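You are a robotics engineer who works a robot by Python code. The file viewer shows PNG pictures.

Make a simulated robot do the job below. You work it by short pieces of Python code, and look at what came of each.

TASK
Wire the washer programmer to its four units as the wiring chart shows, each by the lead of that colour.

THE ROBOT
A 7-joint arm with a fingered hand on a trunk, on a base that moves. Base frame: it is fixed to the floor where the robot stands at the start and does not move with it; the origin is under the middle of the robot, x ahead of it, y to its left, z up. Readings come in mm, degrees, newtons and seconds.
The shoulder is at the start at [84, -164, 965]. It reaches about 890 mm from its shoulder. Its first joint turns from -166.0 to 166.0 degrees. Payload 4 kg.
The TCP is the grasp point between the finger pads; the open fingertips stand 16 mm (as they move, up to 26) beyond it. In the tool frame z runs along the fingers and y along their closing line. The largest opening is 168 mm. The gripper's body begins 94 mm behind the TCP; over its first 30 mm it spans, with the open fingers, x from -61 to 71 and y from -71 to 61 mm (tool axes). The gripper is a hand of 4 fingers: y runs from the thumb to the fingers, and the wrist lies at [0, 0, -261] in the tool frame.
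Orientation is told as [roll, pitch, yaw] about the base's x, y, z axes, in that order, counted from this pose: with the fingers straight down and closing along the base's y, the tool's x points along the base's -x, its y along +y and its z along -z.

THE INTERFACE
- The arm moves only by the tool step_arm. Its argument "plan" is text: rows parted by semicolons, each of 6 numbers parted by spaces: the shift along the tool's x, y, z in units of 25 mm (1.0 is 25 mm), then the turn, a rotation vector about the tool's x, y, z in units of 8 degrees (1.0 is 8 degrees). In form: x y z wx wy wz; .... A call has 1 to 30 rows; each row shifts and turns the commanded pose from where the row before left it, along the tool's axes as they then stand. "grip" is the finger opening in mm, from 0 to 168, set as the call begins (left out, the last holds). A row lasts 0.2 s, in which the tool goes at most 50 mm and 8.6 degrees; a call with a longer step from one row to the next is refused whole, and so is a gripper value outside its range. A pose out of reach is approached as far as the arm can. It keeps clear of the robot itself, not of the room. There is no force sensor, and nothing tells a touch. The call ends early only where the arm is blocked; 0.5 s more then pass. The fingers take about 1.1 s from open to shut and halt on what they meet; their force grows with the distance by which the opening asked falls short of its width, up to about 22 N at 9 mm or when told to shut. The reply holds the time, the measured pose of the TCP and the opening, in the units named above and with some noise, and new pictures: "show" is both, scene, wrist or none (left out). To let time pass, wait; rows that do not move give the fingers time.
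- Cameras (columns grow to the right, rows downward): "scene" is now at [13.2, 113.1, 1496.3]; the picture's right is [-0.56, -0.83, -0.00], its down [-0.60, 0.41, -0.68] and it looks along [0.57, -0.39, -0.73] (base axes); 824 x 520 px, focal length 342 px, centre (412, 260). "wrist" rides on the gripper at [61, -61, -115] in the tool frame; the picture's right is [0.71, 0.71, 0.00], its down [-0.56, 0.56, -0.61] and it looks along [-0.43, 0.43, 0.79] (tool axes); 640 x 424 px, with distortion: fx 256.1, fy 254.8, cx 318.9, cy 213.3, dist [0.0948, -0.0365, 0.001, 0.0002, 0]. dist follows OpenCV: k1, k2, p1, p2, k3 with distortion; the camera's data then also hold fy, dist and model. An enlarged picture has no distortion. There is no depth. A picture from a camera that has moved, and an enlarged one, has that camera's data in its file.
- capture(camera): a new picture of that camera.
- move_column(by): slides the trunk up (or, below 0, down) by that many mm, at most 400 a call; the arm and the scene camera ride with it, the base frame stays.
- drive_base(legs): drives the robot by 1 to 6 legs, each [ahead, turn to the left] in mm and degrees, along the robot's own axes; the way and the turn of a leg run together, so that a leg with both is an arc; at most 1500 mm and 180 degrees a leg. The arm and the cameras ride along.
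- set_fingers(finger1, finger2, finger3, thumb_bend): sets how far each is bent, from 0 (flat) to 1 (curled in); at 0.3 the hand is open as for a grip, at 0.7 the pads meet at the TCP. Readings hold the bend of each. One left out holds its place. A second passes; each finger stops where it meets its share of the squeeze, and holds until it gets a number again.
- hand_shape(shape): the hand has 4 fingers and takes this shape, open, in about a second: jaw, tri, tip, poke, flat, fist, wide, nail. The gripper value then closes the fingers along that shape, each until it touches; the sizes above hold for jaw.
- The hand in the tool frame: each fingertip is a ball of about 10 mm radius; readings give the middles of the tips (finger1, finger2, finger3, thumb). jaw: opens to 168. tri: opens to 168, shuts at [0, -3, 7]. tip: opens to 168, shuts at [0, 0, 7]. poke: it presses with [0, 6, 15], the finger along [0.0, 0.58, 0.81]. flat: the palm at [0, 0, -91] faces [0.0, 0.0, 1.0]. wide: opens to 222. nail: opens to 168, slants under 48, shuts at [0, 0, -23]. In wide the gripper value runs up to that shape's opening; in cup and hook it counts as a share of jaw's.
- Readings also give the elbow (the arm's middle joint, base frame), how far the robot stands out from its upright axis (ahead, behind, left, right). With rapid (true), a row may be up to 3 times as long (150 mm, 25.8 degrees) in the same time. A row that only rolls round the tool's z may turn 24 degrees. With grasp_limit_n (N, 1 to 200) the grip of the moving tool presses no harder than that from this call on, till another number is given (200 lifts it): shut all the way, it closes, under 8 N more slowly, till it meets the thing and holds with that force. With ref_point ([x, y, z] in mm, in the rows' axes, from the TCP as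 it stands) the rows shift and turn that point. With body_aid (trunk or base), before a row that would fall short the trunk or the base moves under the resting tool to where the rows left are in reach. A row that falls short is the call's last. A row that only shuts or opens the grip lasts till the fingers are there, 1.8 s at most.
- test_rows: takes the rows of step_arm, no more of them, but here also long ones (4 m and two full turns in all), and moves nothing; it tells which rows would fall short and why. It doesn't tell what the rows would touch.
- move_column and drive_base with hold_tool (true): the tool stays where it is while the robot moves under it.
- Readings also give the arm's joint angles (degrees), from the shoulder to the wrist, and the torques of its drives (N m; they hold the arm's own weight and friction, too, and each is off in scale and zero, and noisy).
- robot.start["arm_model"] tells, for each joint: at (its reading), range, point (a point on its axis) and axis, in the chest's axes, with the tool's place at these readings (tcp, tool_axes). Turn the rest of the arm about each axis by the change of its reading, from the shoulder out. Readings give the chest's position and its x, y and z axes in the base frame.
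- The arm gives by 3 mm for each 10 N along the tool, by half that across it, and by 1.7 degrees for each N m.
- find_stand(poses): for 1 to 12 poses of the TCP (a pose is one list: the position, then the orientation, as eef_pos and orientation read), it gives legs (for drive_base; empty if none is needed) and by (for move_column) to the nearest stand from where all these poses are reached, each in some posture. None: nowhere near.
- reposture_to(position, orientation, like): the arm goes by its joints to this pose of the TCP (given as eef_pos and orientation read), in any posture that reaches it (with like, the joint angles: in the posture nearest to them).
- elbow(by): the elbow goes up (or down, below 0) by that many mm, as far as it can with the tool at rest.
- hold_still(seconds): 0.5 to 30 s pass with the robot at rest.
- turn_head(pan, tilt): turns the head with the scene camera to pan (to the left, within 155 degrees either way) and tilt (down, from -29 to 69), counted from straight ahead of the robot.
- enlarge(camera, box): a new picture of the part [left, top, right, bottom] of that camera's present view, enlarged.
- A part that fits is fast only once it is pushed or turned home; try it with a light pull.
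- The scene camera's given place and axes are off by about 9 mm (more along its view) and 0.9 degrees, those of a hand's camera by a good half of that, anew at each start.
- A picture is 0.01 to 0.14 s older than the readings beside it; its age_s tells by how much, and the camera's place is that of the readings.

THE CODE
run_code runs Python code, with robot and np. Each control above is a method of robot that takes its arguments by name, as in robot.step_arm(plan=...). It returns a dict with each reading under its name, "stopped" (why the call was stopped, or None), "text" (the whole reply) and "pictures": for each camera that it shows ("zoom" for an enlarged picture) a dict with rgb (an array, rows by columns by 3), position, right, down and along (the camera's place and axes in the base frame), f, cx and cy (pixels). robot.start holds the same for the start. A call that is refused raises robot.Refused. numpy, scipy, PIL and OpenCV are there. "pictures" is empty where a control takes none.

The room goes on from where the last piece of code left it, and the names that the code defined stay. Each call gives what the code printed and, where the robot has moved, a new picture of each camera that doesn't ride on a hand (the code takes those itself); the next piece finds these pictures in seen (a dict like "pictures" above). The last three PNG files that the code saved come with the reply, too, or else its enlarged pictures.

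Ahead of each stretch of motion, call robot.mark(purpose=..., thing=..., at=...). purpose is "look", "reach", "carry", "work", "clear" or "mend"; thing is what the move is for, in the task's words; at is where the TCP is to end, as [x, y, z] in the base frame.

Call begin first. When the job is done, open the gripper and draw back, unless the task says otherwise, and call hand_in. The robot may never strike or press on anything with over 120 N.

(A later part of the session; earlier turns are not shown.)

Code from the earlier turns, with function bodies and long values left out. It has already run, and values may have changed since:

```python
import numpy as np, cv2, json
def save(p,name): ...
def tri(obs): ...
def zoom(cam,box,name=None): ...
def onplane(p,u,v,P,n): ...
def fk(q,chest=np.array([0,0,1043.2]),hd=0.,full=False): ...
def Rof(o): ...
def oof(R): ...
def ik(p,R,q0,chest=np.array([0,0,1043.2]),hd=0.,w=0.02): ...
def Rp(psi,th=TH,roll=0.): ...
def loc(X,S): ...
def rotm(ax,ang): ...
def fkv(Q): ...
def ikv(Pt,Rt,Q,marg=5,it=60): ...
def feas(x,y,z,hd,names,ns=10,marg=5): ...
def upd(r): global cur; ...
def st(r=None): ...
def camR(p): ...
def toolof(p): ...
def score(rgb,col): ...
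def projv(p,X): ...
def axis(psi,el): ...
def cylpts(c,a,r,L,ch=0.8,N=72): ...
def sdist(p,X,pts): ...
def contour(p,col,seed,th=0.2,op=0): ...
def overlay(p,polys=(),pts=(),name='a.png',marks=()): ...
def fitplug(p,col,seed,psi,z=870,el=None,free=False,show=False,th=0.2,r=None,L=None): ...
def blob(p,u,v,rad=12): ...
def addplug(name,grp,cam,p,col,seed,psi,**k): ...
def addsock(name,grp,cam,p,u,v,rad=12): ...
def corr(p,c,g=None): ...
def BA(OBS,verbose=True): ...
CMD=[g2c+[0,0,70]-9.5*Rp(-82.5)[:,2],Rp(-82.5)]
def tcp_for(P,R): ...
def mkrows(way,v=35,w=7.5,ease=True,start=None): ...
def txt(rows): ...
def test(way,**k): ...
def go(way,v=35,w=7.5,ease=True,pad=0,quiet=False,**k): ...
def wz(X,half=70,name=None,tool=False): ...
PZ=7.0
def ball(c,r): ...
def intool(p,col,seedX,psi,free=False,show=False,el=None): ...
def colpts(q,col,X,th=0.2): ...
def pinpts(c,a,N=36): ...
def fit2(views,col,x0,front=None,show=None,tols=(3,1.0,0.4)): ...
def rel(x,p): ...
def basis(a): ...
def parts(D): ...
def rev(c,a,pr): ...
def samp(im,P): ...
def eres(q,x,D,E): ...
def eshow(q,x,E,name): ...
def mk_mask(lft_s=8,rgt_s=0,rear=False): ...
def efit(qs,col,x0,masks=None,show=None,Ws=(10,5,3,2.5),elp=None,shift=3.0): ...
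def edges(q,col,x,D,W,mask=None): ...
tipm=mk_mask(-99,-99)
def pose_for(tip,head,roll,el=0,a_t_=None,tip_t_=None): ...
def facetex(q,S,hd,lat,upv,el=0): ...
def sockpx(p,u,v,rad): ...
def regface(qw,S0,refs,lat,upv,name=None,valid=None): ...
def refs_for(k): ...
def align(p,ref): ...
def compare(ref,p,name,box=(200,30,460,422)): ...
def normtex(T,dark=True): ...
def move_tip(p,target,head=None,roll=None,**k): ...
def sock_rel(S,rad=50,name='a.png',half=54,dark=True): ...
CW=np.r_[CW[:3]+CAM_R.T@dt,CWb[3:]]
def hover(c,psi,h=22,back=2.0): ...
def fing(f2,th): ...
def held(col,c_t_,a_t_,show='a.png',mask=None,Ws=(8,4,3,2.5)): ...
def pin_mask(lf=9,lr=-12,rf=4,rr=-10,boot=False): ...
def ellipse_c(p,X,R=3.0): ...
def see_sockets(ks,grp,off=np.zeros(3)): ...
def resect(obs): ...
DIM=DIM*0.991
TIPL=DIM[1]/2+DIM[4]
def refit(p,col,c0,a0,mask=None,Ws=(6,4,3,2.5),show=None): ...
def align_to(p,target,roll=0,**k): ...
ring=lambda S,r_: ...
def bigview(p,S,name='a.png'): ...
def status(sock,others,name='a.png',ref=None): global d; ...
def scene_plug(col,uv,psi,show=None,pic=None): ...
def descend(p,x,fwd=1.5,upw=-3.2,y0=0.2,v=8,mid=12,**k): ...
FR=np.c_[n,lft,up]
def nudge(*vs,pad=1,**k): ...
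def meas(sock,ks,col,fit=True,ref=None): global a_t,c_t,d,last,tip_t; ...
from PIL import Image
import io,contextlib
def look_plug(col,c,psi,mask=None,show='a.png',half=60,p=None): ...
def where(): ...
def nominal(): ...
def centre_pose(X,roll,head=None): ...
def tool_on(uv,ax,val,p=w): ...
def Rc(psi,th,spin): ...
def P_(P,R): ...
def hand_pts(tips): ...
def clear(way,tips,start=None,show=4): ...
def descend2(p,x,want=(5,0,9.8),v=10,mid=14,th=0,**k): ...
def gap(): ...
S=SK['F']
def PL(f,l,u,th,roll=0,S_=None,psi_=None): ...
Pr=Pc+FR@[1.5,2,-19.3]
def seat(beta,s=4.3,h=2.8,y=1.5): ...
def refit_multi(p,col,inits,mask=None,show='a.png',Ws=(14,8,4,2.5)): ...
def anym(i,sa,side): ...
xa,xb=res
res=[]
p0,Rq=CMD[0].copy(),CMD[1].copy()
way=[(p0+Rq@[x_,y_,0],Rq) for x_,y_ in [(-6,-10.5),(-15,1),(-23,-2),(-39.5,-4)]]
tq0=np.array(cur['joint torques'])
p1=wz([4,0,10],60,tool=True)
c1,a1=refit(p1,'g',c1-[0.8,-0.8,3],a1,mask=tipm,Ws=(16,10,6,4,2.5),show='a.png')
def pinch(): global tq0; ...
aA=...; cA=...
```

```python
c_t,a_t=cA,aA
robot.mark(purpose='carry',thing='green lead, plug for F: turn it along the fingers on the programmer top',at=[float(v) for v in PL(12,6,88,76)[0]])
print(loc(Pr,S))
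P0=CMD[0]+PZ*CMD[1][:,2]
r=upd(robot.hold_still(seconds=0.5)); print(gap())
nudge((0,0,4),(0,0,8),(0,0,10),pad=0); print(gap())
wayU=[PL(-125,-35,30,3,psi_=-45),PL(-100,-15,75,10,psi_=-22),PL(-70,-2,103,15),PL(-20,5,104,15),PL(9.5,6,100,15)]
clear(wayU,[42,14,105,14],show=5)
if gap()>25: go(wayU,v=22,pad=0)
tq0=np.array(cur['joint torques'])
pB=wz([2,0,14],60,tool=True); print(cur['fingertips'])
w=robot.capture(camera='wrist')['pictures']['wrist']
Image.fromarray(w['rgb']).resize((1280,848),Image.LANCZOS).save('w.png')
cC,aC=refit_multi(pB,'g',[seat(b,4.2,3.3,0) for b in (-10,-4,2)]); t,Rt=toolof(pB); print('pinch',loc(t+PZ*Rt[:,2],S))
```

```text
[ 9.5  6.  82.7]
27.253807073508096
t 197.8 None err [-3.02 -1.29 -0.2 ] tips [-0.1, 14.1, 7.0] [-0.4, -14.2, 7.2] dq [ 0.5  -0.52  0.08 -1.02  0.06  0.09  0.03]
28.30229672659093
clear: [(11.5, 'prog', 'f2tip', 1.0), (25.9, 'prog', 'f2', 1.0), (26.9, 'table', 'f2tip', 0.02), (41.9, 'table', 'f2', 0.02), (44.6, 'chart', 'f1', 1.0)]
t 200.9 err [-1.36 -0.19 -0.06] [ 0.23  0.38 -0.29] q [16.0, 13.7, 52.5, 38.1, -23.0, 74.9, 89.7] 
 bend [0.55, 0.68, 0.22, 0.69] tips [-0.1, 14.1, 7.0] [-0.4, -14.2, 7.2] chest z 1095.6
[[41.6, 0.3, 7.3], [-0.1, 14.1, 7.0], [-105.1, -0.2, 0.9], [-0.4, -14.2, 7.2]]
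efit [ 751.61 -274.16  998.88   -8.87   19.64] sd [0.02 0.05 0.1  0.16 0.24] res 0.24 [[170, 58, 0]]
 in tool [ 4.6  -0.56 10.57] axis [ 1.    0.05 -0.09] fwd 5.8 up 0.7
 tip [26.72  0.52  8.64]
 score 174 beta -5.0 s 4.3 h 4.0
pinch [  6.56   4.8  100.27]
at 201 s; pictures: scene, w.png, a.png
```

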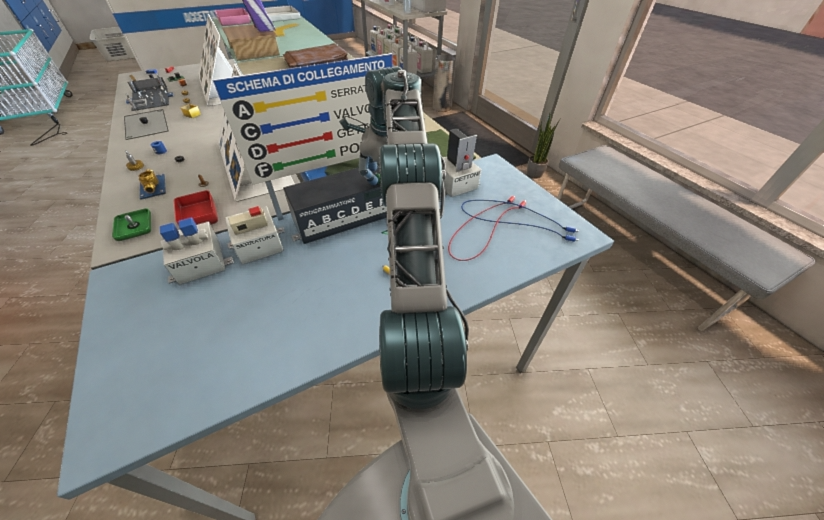

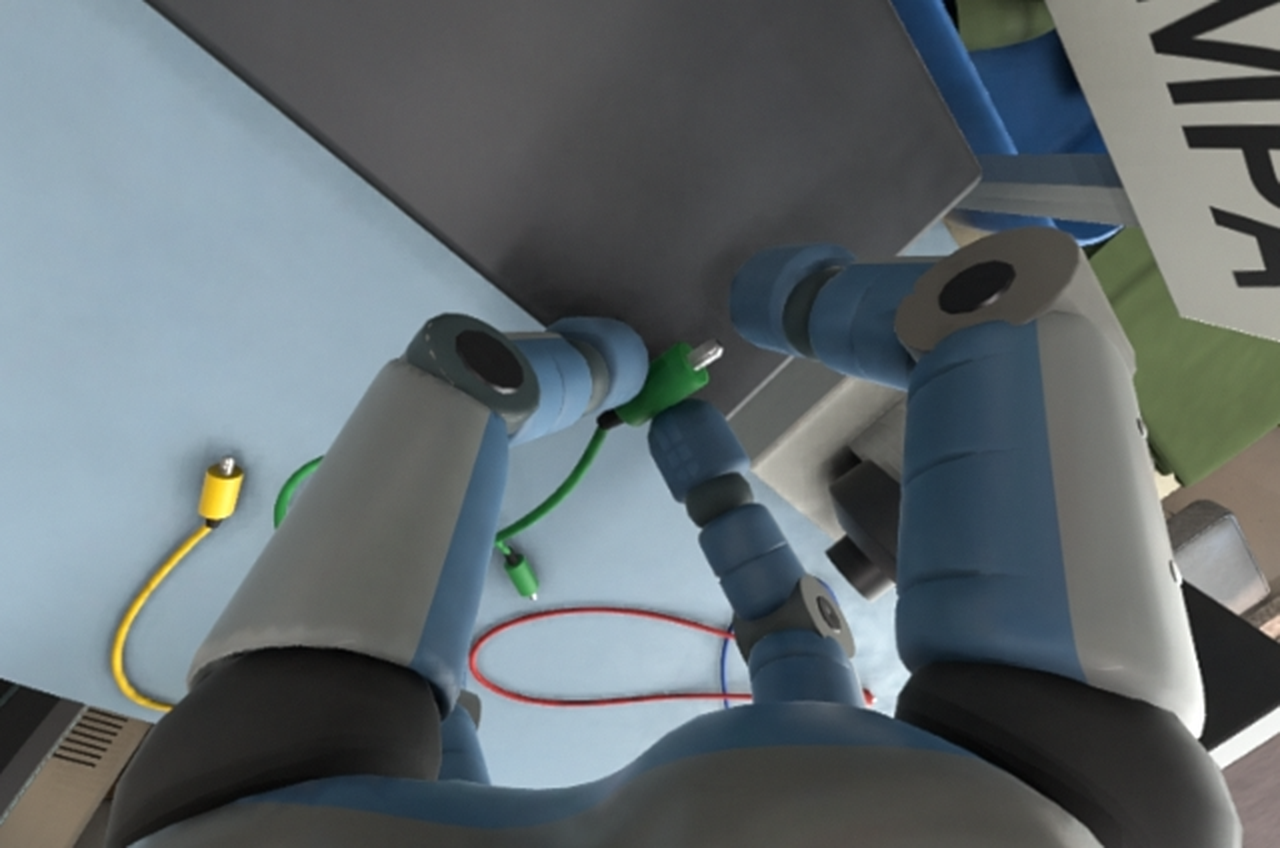

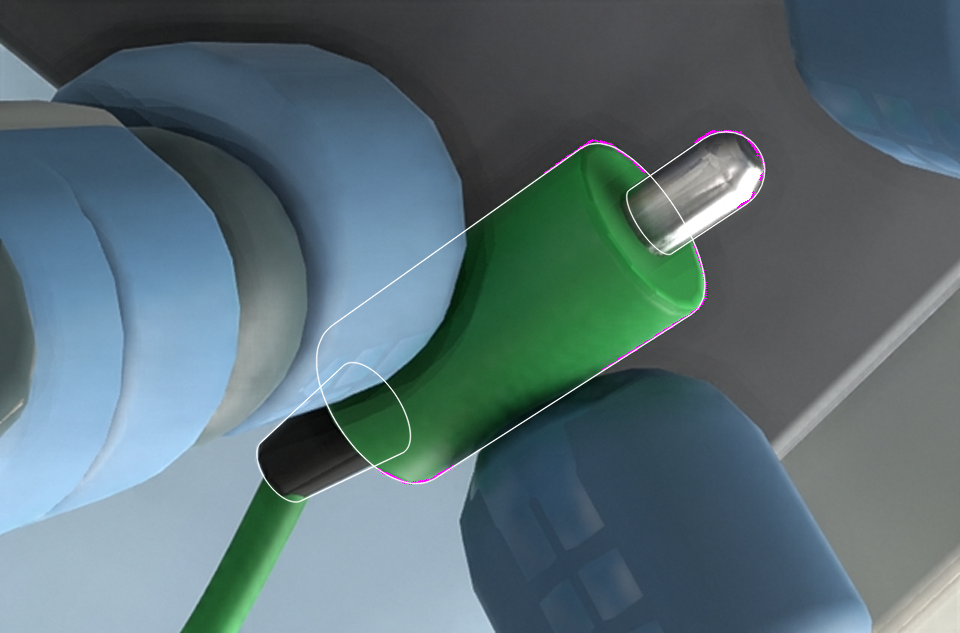

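```python
c_t,a_t=cC,aC
wayT=[PL(11,6,92,15),PL(12,6,83,18),PL(15,6,83,40),PL(15,6,83.2,58),PL(14,6,83.4,76)]
go(wayT,v=7,w=5,pad=0)
print('dq',np.array(cur['joint torques'])-tq0,cur['fingertips'])
pB=wz([2,0,12],60,tool=True); t,Rt=toolof(pB); print('pinch',loc(t+PZ*Rt[:,2],S))
w=robot.capture(camera='wrist')['pictures']['wrist']
Image.fromarray(w['rgb']).resize((1280,848),Image.LANCZOS).save('w.png')
cC,aC=refit_multi(pB,'g',[seat(b,s_,h_,0) for b in (55,62,68,74) for s_,h_ in ((4.5,1),(6,0))])
```

```text
t 204.4 err [-4.69 -1.54  4.61] [ 0.12 -0.21 -0.06] q [-12.4, 68.5, 47.7, 98.7, -53.7, -22.8, 46.4] 
 bend [0.55, 0.68, 0.22, 0.69] tips [-0.1, 14.1, 7.0] [0.1, -15.2, 9.0] chest z 1095.6
dq [-0.25 -1.01  4.98  3.27 -0.93  0.38 -0.04] [[41.6, 0.3, 7.3], [-0.1, 14.1, 7.0], [-105.1, -0.2, 0.9], [0.1, -15.2, 9.0]]
pinch [10.52  2.89 87.14]
efit [ 754.64 -274.65  990.96   -9.3    12.63] sd [0.09 0.07 0.08 0.09 0.15] res 0.18 [[199, 31, 0]]
 in tool [ 3.91 -2.29 10.63] axis [0.45 0.06 0.89] fwd 5.3 up 0.2
 tip [13.82 -0.91 30.48]
 score 199 beta 63.5 s 5.0 h -1.9
at 205 s; pictures: scene, w.png, a.png
```

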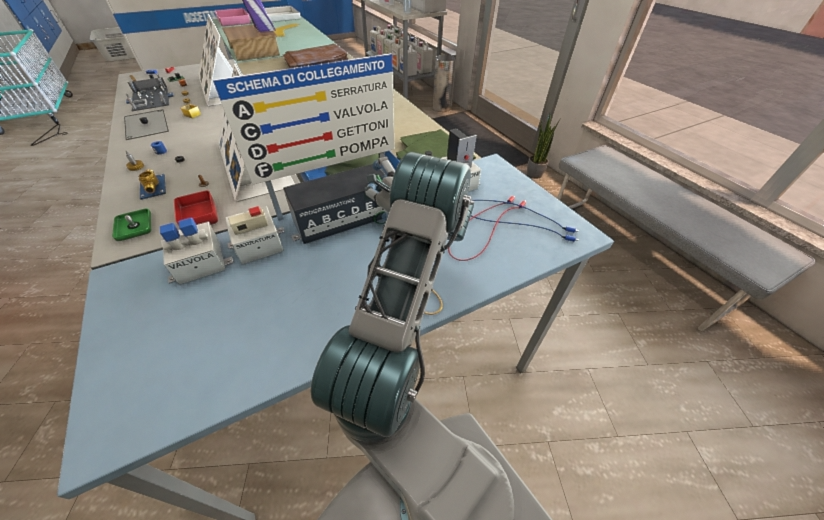

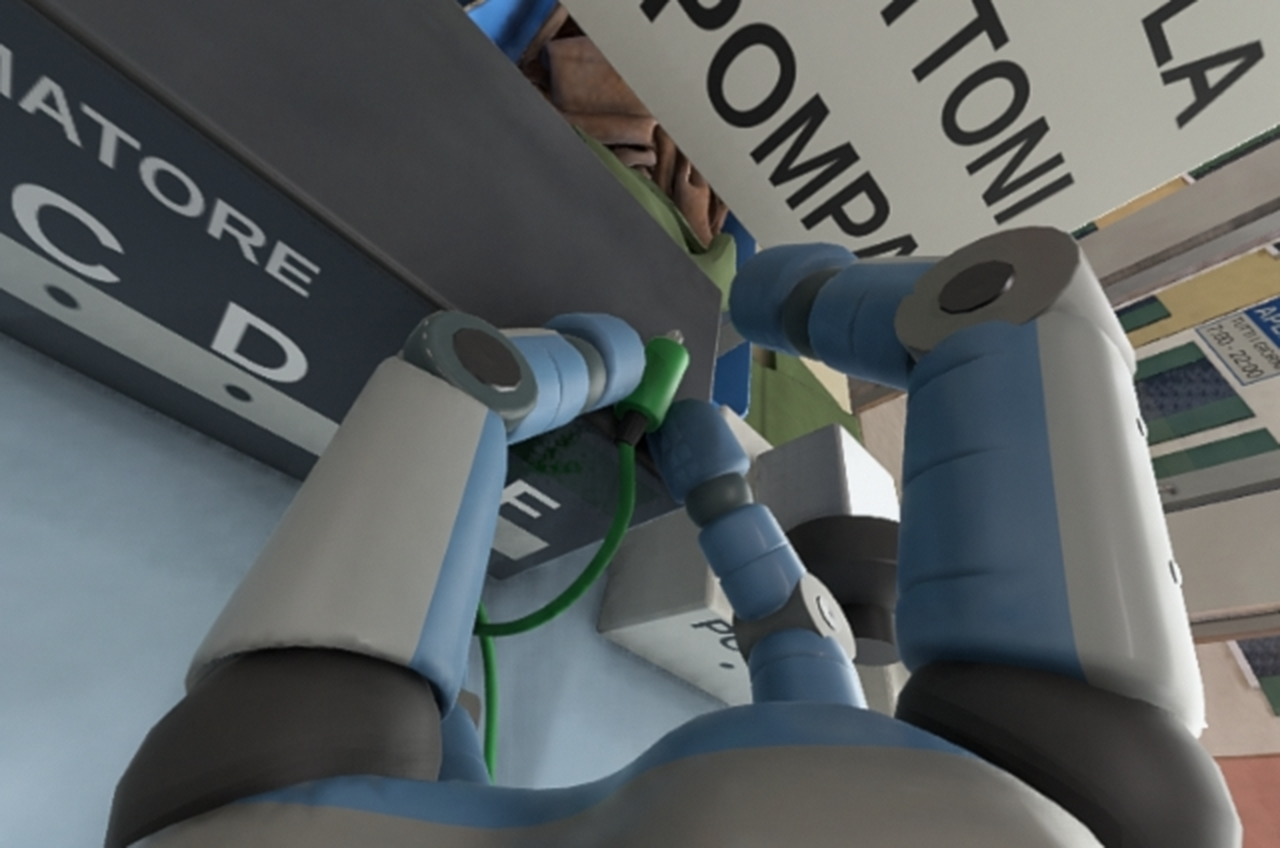

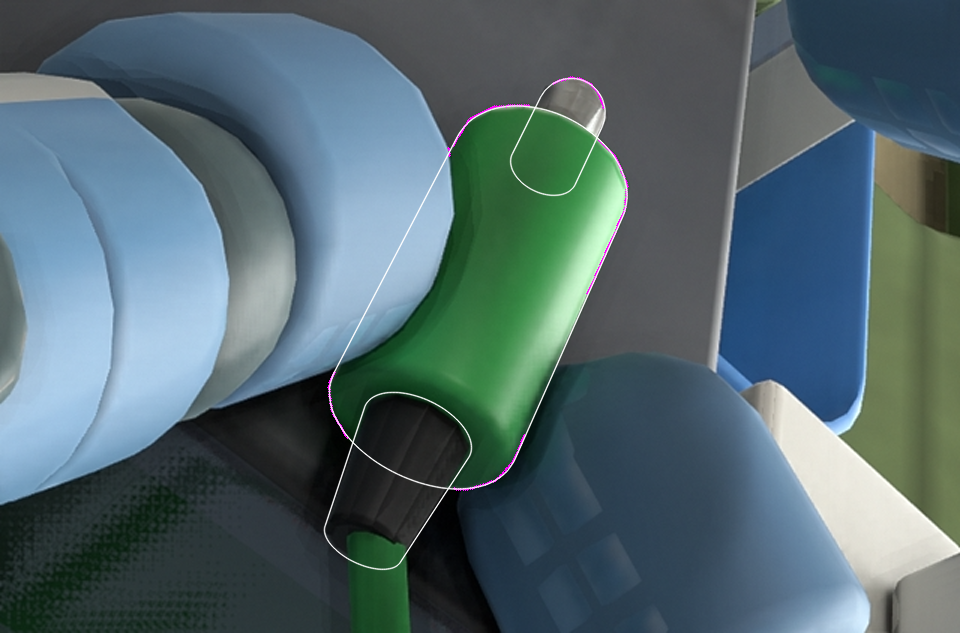

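```python
c_t,a_t=cC,aC
go([PL(13,6,84,82)],w=4,pad=0,grasp_limit_n=200)
print('dq',np.array(cur['joint torques'])-tq0,cur['fingertips'])
pB=wz([2,0,12],60,tool=True); t,Rt=toolof(pB); print('pinch',loc(t+PZ*Rt[:,2],S))
cC,aC=refit_multi(pB,'g',[seat(b,5,h_,-2) for b in (63,69,74) for h_ in (-1,-2.5)],show='b.png')
r=upd(robot.set_fingers(finger2=0.71,thumb_bend=0.71)); print(r['clock'],r['fingertips'],r['bend'],gap())
pB=wz([2,0,12],60,tool=True)
cD,aD=refit_multi(pB,'g',[(cC+[0,y_,0],aC) for y_ in (0,2,-2)])
```

```text
t 205.7 err [-2.65 -1.65  3.83] [ 0.09 -0.21 -0.25] q [-12.5, 70.0, 53.6, 97.3, -61.4, -28.4, 39.4] 
 bend [0.55, 0.68, 0.22, 0.69] tips [-0.1, 14.1, 7.0] [0.1, -15.2, 9.0] chest z 1095.3
dq [-0.29 -0.89  4.82  3.27 -1.03  0.27 -0.01] [[41.6, 0.3, 7.3], [-0.1, 14.1, 7.0], [-105.1, -0.2, 0.9], [0.1, -15.2, 9.0]]
pinch [10.3   2.93 87.99]
efit [ 754.23 -274.91  992.61   -9.26   17.06] sd [0.11 0.08 0.07 0.08 0.14] res 0.18 [[198, 31, 0]]
 in tool [ 4.27 -1.96 10.75] axis [0.42 0.06 0.91] fwd 5.7 up 0.4
 tip [13.61 -0.7  30.88]
 score 197 beta 65.1 s 5.2 h -2.3
207.2 [[41.6, 0.3, 7.3], [-0.6, 16.7, 10.2], [-105.1, -0.2, 0.9], [0.2, -10.3, 5.6]] [0.55, 0.66, 0.22, 0.69] 27.400729917285048
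efit [ 754.64 -279.37  994.01   15.09   25.5 ] sd [0.09 0.07 0.06 0.21 0.18] res 0.19 [[138, 37, 0]]
 in tool [ 5.19  3.92 11.31] axis [ 0.54 -0.32  0.78] fwd 6.7 up 0.6
 tip [17.19 -3.21 28.61]
 score 153 beta 55.2 s 6.5 h -1.8
at 209 s; pictures: scene, b.png, a.png
```

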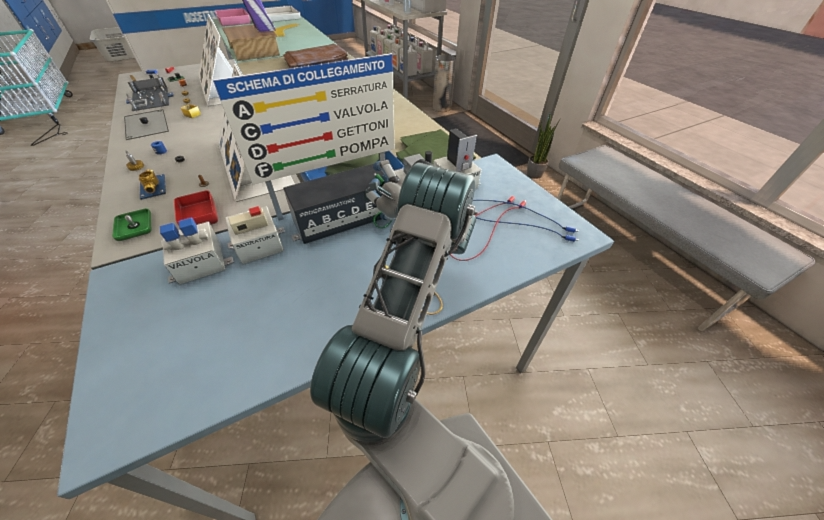

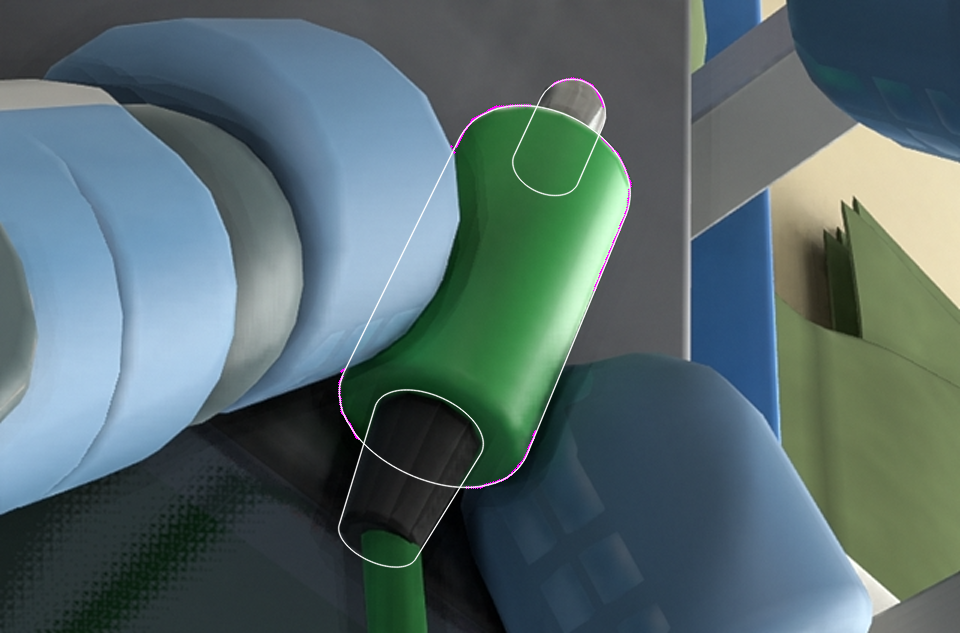

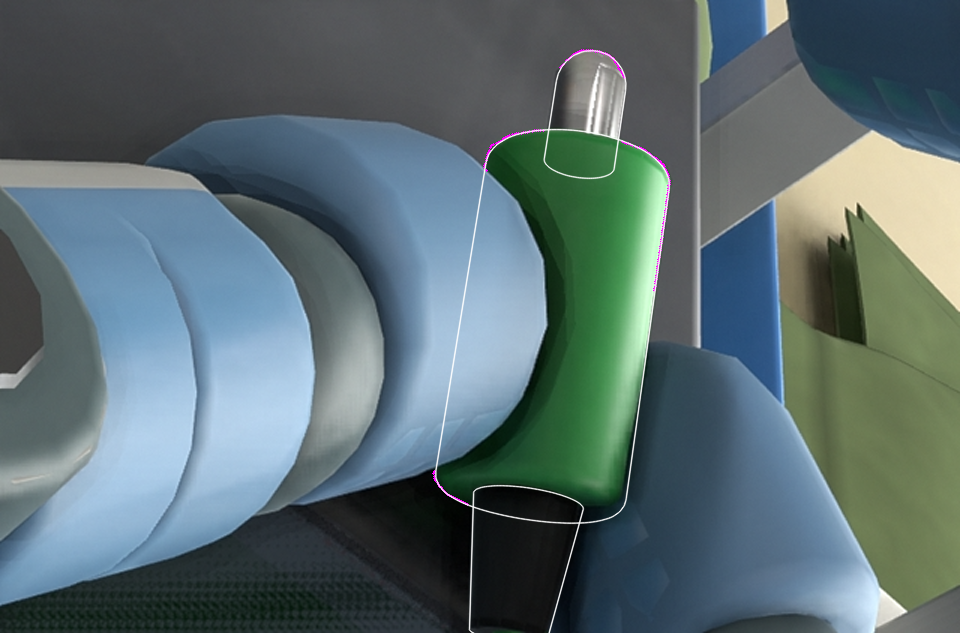

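```python
r=upd(robot.set_fingers(finger2=0.685,thumb_bend=0.685)); print(r['clock'],r['fingertips'],r['bend'],gap(),np.array(r['joint torques'])-tq0)
pB=wz([2,0,12],60,tool=True); save(pB,'b.png')
cE,aE=refit_multi(pB,'g',[((cC*k+cD*(1-k)),(aC*k+aD*(1-k))/np.linalg.norm(aC*k+aD*(1-k))) for k in (0,.25,.5,.75,1)])
t,Rt=toolof(pB); print('pinch',loc(t+PZ*Rt[:,2],S))
```

```text
210.1 [[41.6, 0.3, 7.3], [0.1, 20.9, 8.4], [-105.1, -0.2, 0.9], [0.1, -7.7, 9.0]] [0.55, 0.64, 0.22, 0.7] 28.60629301395062 [ 1.73  0.44  4.43  2.97 -0.4  -0.11  0.09]
efit [ 744.22 -279.43  995.96   -9.36   53.64] sd [0.07 0.05 0.04 0.23 0.24] res 0.16 [[174, 46, 0]]
 in tool [5.69 5.39 0.26] axis [0.88 0.04 0.48] fwd -0.7 up 8.8
 tip [25.21  6.23 10.88]
 score 182 beta 28.6 s 1.8 h -8.6
pinch [10.99  4.79 88.53]
at 210 s; pictures: scene, b.png, a.png
```

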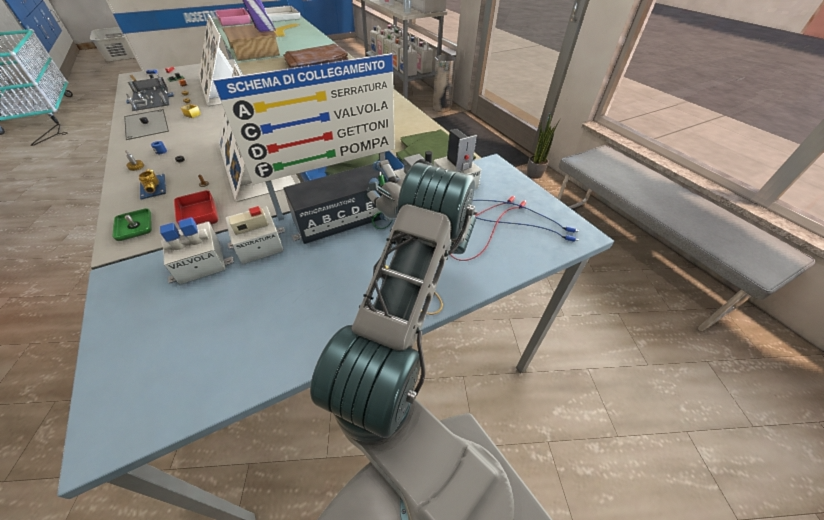

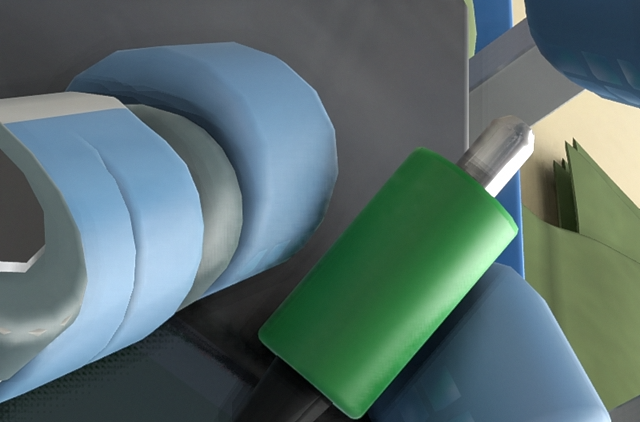

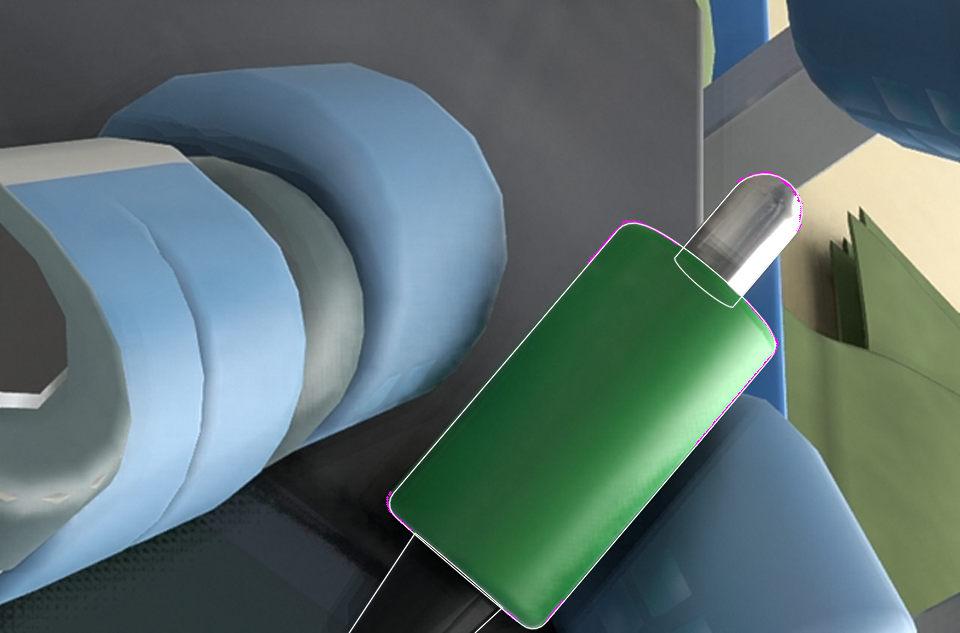

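```python
w=robot.capture(camera='wrist'); s=robot.capture(camera='scene')
print(w['text'][:1500])
from PIL import Image
Image.fromarray(w['pictures']['wrist']['rgb']).resize((1280,848)).save('/tmp/a.png')
Image.fromarray(s['pictures']['scene']['rgb']).resize((1648,1040)).save('/tmp/b.png')
```

```text
taken
at 210 s; pictures: a.png, b.png
```

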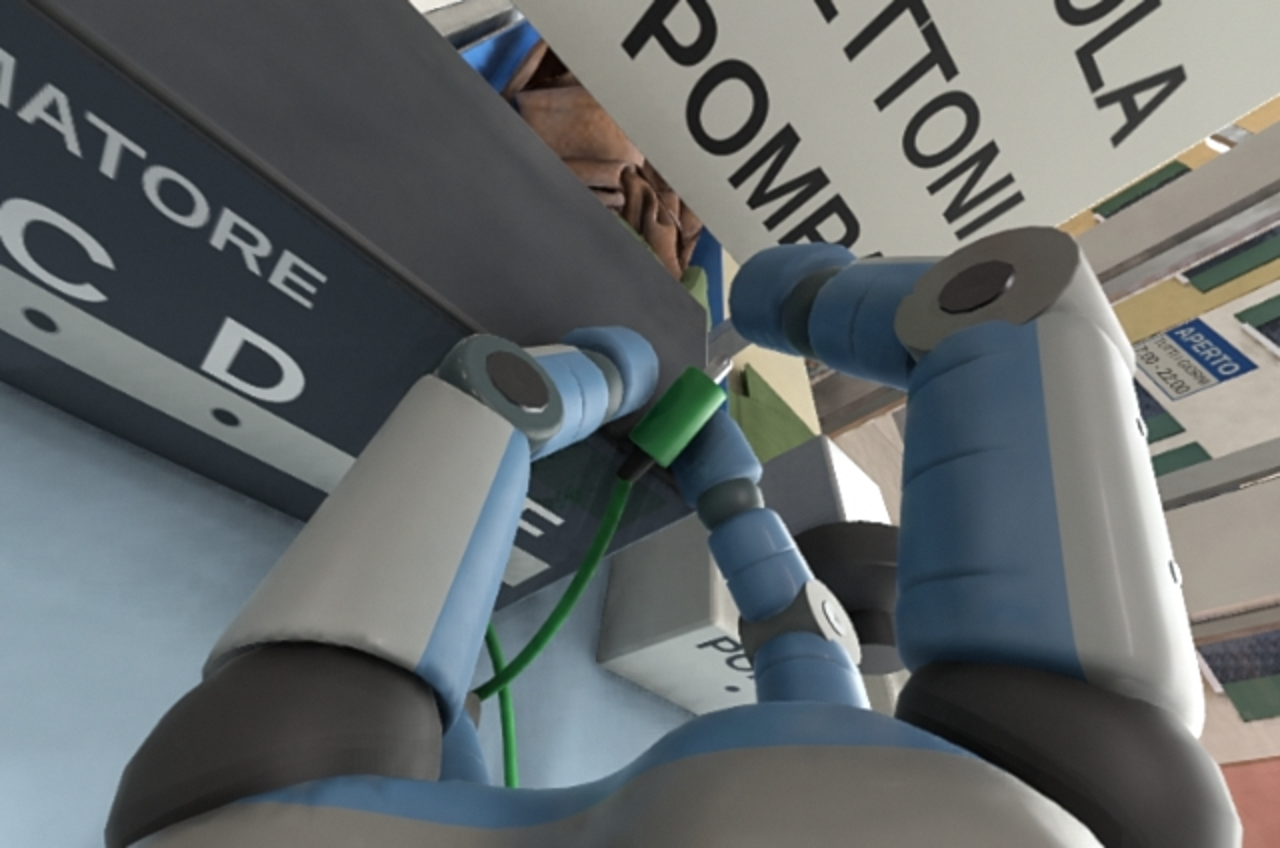

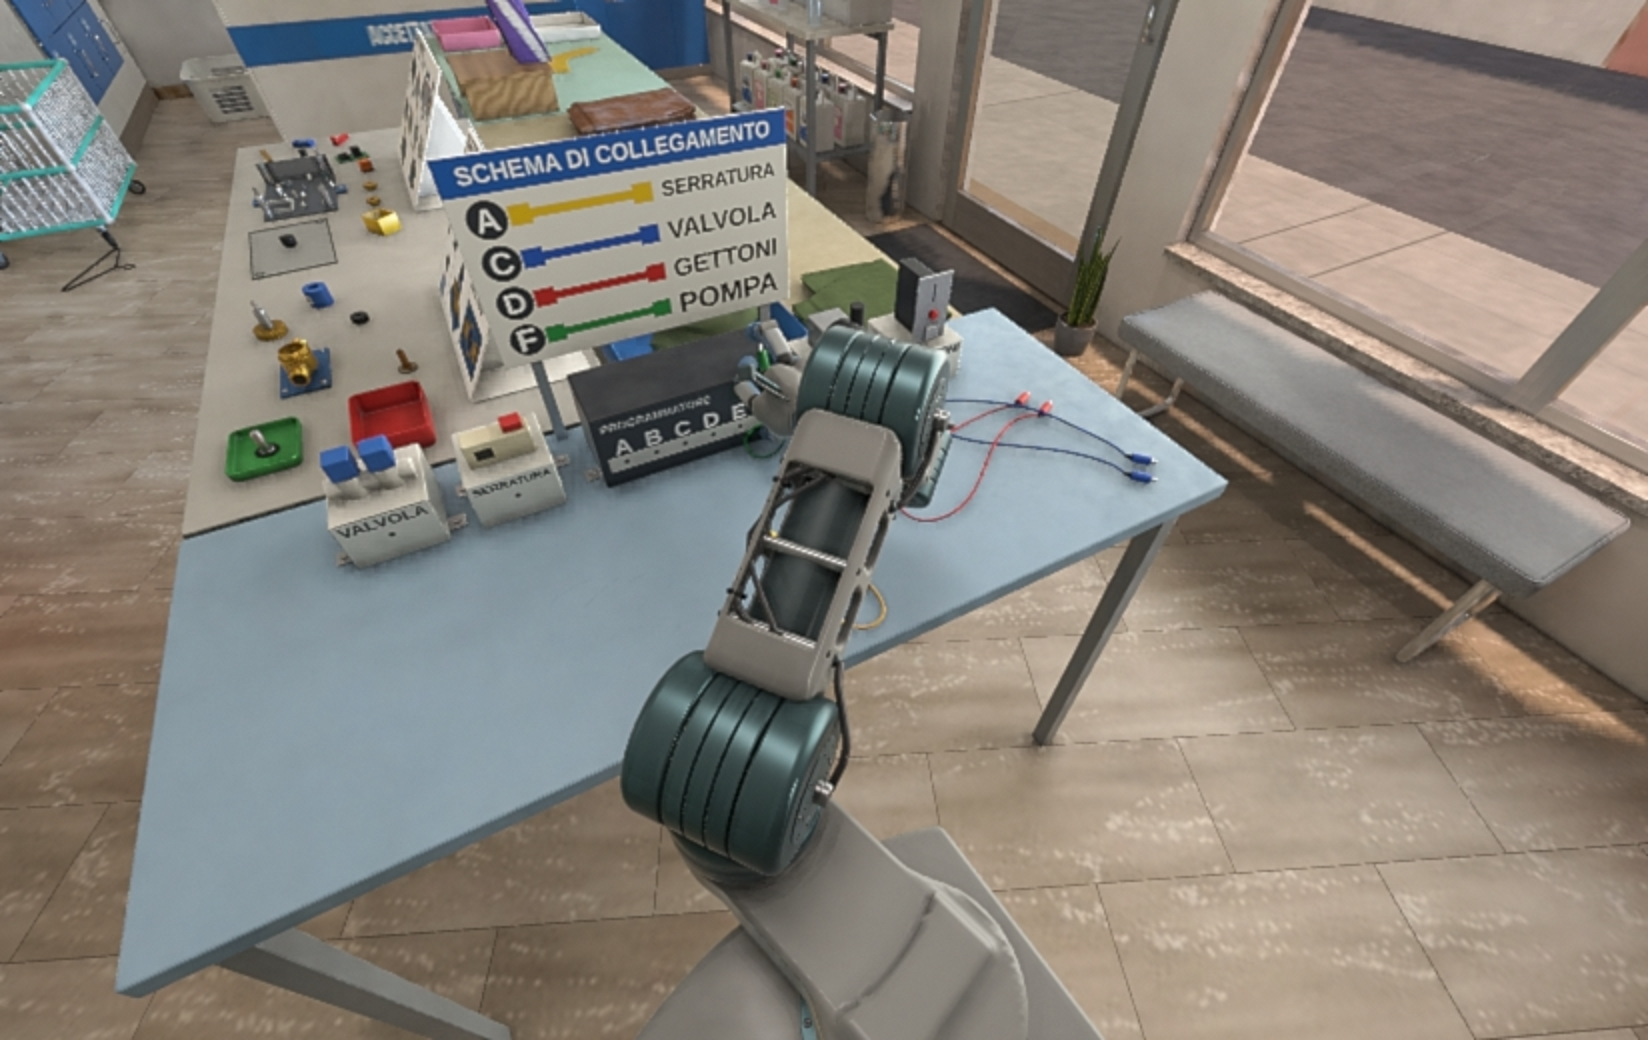

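```python
import linecache
way=[PL(13,5.5,86,78),PL(16,5,86.5,60),PL(20,5,87,38)]
test(way); clear(way,[42,20,105,8])
robot.mark(purpose='mend',thing='green lead plug',at=list(map(float,way[-1][0])))
r=go(way,v=7,w=4,pad=1)
p=wz([0,0,7],130,'a.png',tool=True)
c_t,a_t=refit_multi(p,'g',[seat(b,2,h,3) for b in(20,35,50) for h in (-8,-3,2)],mask=anym,show='b.png')
print(r['fingertips'],FR.T@(toolof(p)[0]+toolof(p)[1]@c_t-S))
```

```text
7 rows: every row is in reach
fingertips at the last pose, as now bent (base frame): [[790.0, -279.0, 1015.0], [757.0, -297.0, 988.0], [672.0, -268.0, 930.0], [759.0, -268.0, 988.0]]
clear: [(-3.5, 'prog', 'f2tip', 0.05), (-1.6, 'prog', 'th', 0.05), (13.0, 'table', 'f3tip', 0.05), (23.1, 'table', 'f3', 0.05)]
t 213.2 err [-2.63 -1.42  4.59] [ 0.    0.   -0.34] q [-4.0, 45.0, 37.1, 76.7, -24.1, 31.1, 74.5] 
 bend [0.55, 0.63, 0.22, 0.7] tips [-0.9, 24.2, 6.9] [0.0, -8.9, 7.8] chest z 1095.3
code31:18: RuntimeWarning: invalid value encountered in sqrt
  sd=np.sqrt(np.diag(np.linalg.pinv(s.jac.T@s.jac)))*.5
efit [ 746.95 -255.6  1033.5   -28.39   50.11] sd [ 9.4  16.59 12.68 51.18 67.24] res 0.11 [[11, 13, 0]]
 in tool [ 14.67 -19.31 -31.23] axis [ 0.94  0.25 -0.24] fwd -16.7 up 37.4
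 tip [ 35.54 -13.79 -36.55]
 score 21 beta -14.3 s 23.7 h -33.4
[[41.6, 0.3, 7.3], [-0.9, 24.2, 6.9], [-105.1, -0.2, 0.9], [0.0, -8.9, 7.8]] [  5.48  23.38 132.6 ]
at 214 s; pictures: scene, a.png, b.png
```

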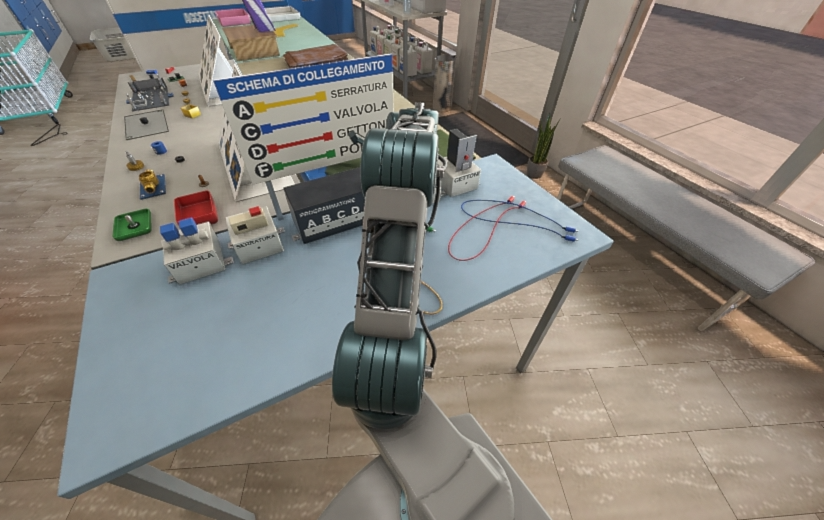

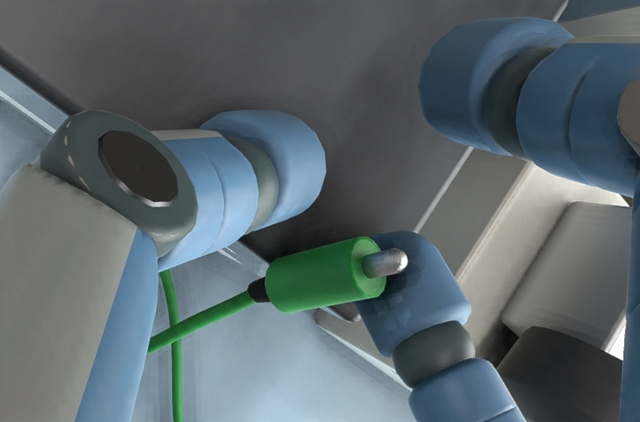

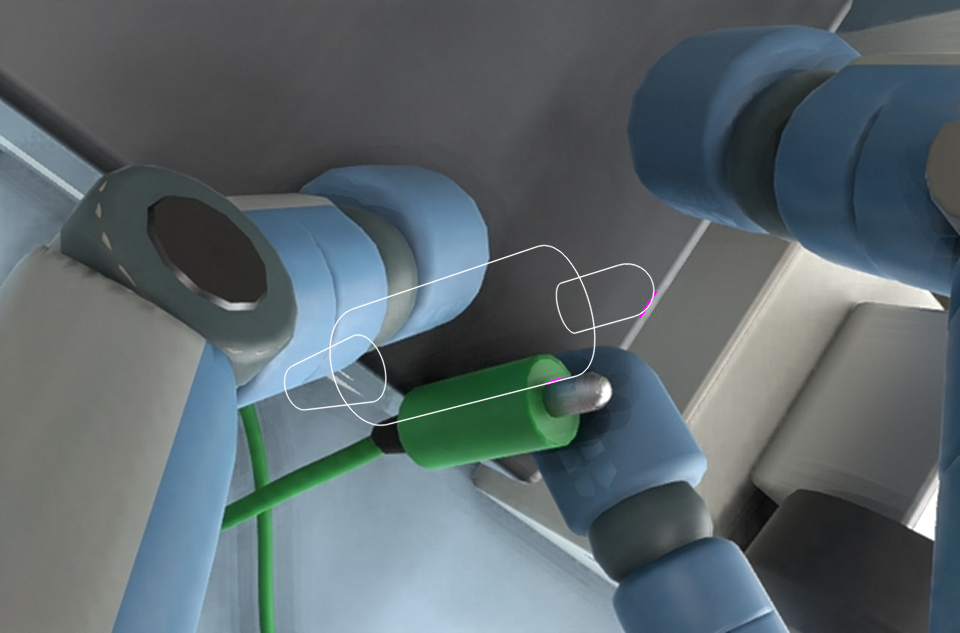

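```python
t,Rt=toolof(p)
inits=[]
for el in (40,55,70):
  for hd in (-30,0,20):
    for c in ([744,-281,996],[746,-287,996]):
        inits.append((Rt.T@(np.array(c)-t),Rt.T@axis(hd,el)))
c_t,a_t=refit_multi(p,'g',inits,mask=anym,show='b.png',Ws=(30,16,8,4,2.5))
print('centre',FR.T@(t+Rt@c_t-S),'axis',FR.T@Rt@a_t)
for i in range(4): print(i,FR.T@(t+Rt@np.array(cur['fingertips'][i])-S))
w=robot.capture(camera='wrist')['pictures']['wrist']; Image.fromarray(w['rgb']).resize((1280,848)).save('/tmp/a.png')
z=zoom('scene',[380,150,480,250],'c.png')
```

```text
efit [ 744.2  -283.29  997.78  -21.6    59.03] sd [0.03 0.12 0.21 0.4  0.29] res 0.12 [[171, 32, 0]]
 in tool [-7.39  8.51 -3.13] axis [ 0.92  0.14 -0.37] fwd -12.4 up 1.9
 tip [ 13.02  11.67 -11.35]
 score 181 beta -21.9 s -3.1 h -12.2
centre [ 5.42 -4.45 96.88] axis [ 0.49 -0.14  0.86]
0 [ 50.43   3.72 118.89]
1 [ 16.71 -20.15  92.99]
2 [-68.99   4.31  33.44]
3 [18.   12.95 92.83]
at 214 s; pictures: b.png, a.png, c.png
```

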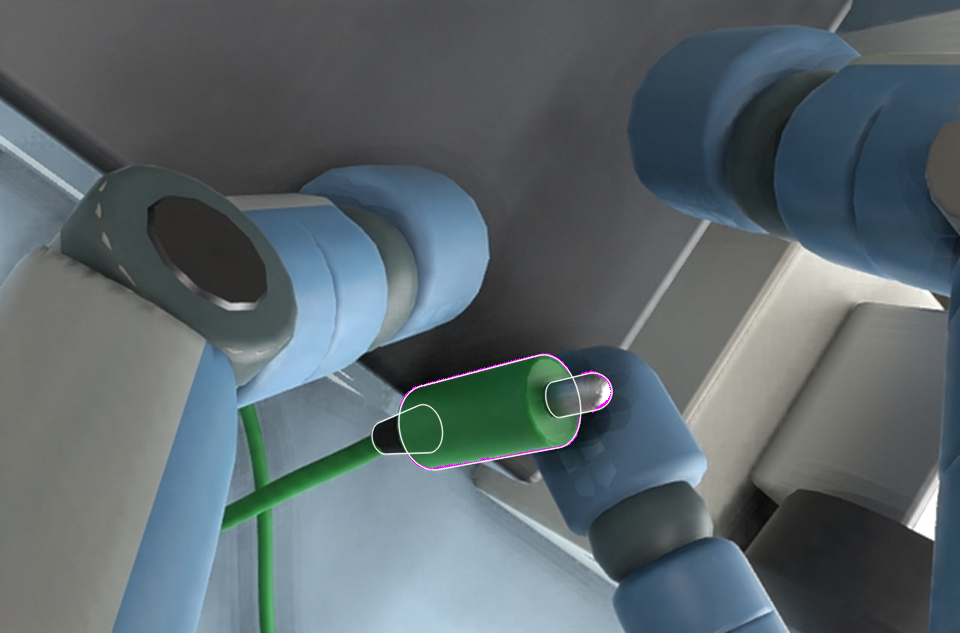

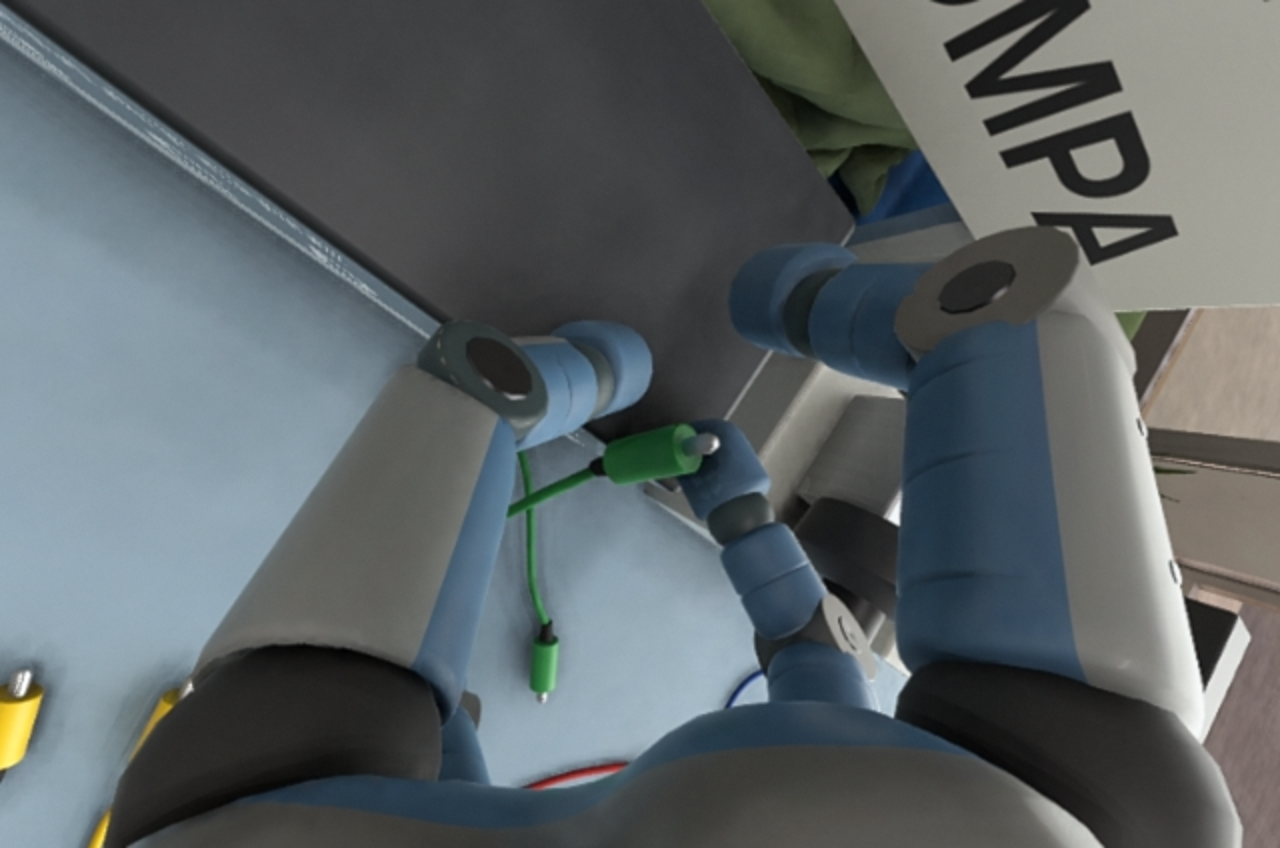

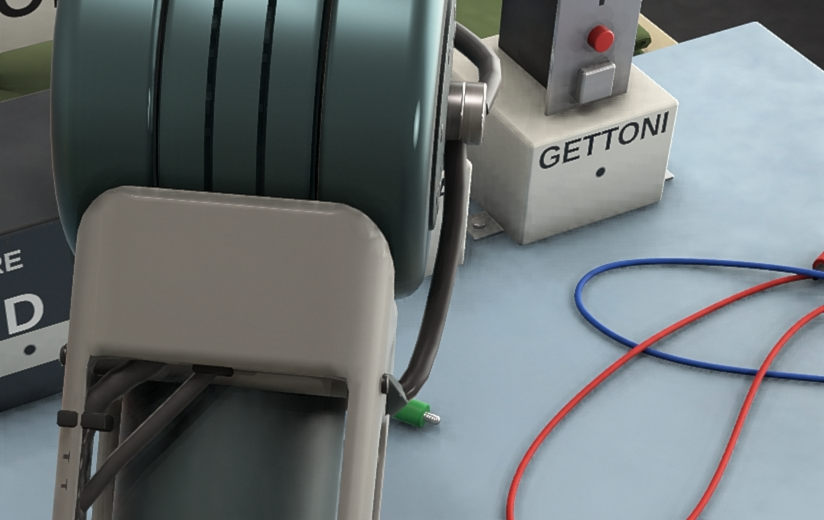

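```python
cW=t+Rt@c_t; aW=Rt@a_t
print(FR.T@(t-np.array(cur['eef_pos'])))
robot.mark(purpose='mend',thing='green lead plug',at=list(map(float,cW)))
r=upd(robot.set_fingers(finger2=0.61,thumb_bend=0.61)); print(r['clock'],r['fingertips'],r['bend'],FR.T@(np.array(r['eef_pos'])-CMD[0]))
psi=-19
Pp=cW-3*aW
way=[PL(19,2,95,40),P_(Pp+[0,0,1.0],Rp(psi,58))]
clear(way,[42,29,105,29]); test(way)
p=wz([0,0,7],130,'a.png',tool=True); t,Rt=toolof(p)
c_t,a_t=refit_multi(p,'g',[(Rt.T@(cW-t),Rt.T@aW)],mask=anym,show='b.png',Ws=(30,16,8,4,2.5))
print('centre',FR.T@(t+Rt@c_t-S),'axis',FR.T@Rt@a_t)
```

```text
[-0.03  0.72  1.87]
215.3 [[41.6, 0.3, 7.3], [0.2, 28.9, 7.2], [-105.1, -0.2, 0.9], [0.2, -26.0, 7.0]] [0.55, 0.6, 0.22, 0.63] [-3.22 -3.35  4.89]
clear: [(4.0, 'prog', 'f2tip', 0.08), (14.4, 'prog', 'th', 1.0), (40.4, 'table', 'f3tip', 1.0), (53.1, 'pump', 'f2', 0.08)]
5 rows: every row is in reach
fingertips at the last pose, as now bent (base frame): [[762.0, -291.0, 1033.0], [731.0, -311.0, 997.0], [684.0, -264.0, 912.0], [749.0, -259.0, 997.0]]
efit [ 740.74 -289.72  996.84  -38.61   53.79] sd [0.03 0.13 0.2  0.38 0.43] res 0.14 [[176, 24, 0]]
 in tool [-7.37 12.45 -3.92] axis [ 0.89  0.32 -0.33] fwd -12.9 up 2.5
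 tip [ 12.39  19.52 -11.26]
 score 171 beta -20.4 s -3.1 h -12.8
centre [  2.6  -11.19  95.94] axis [ 0.5  -0.32  0.81]
at 215 s; pictures: scene, a.png, b.png
```

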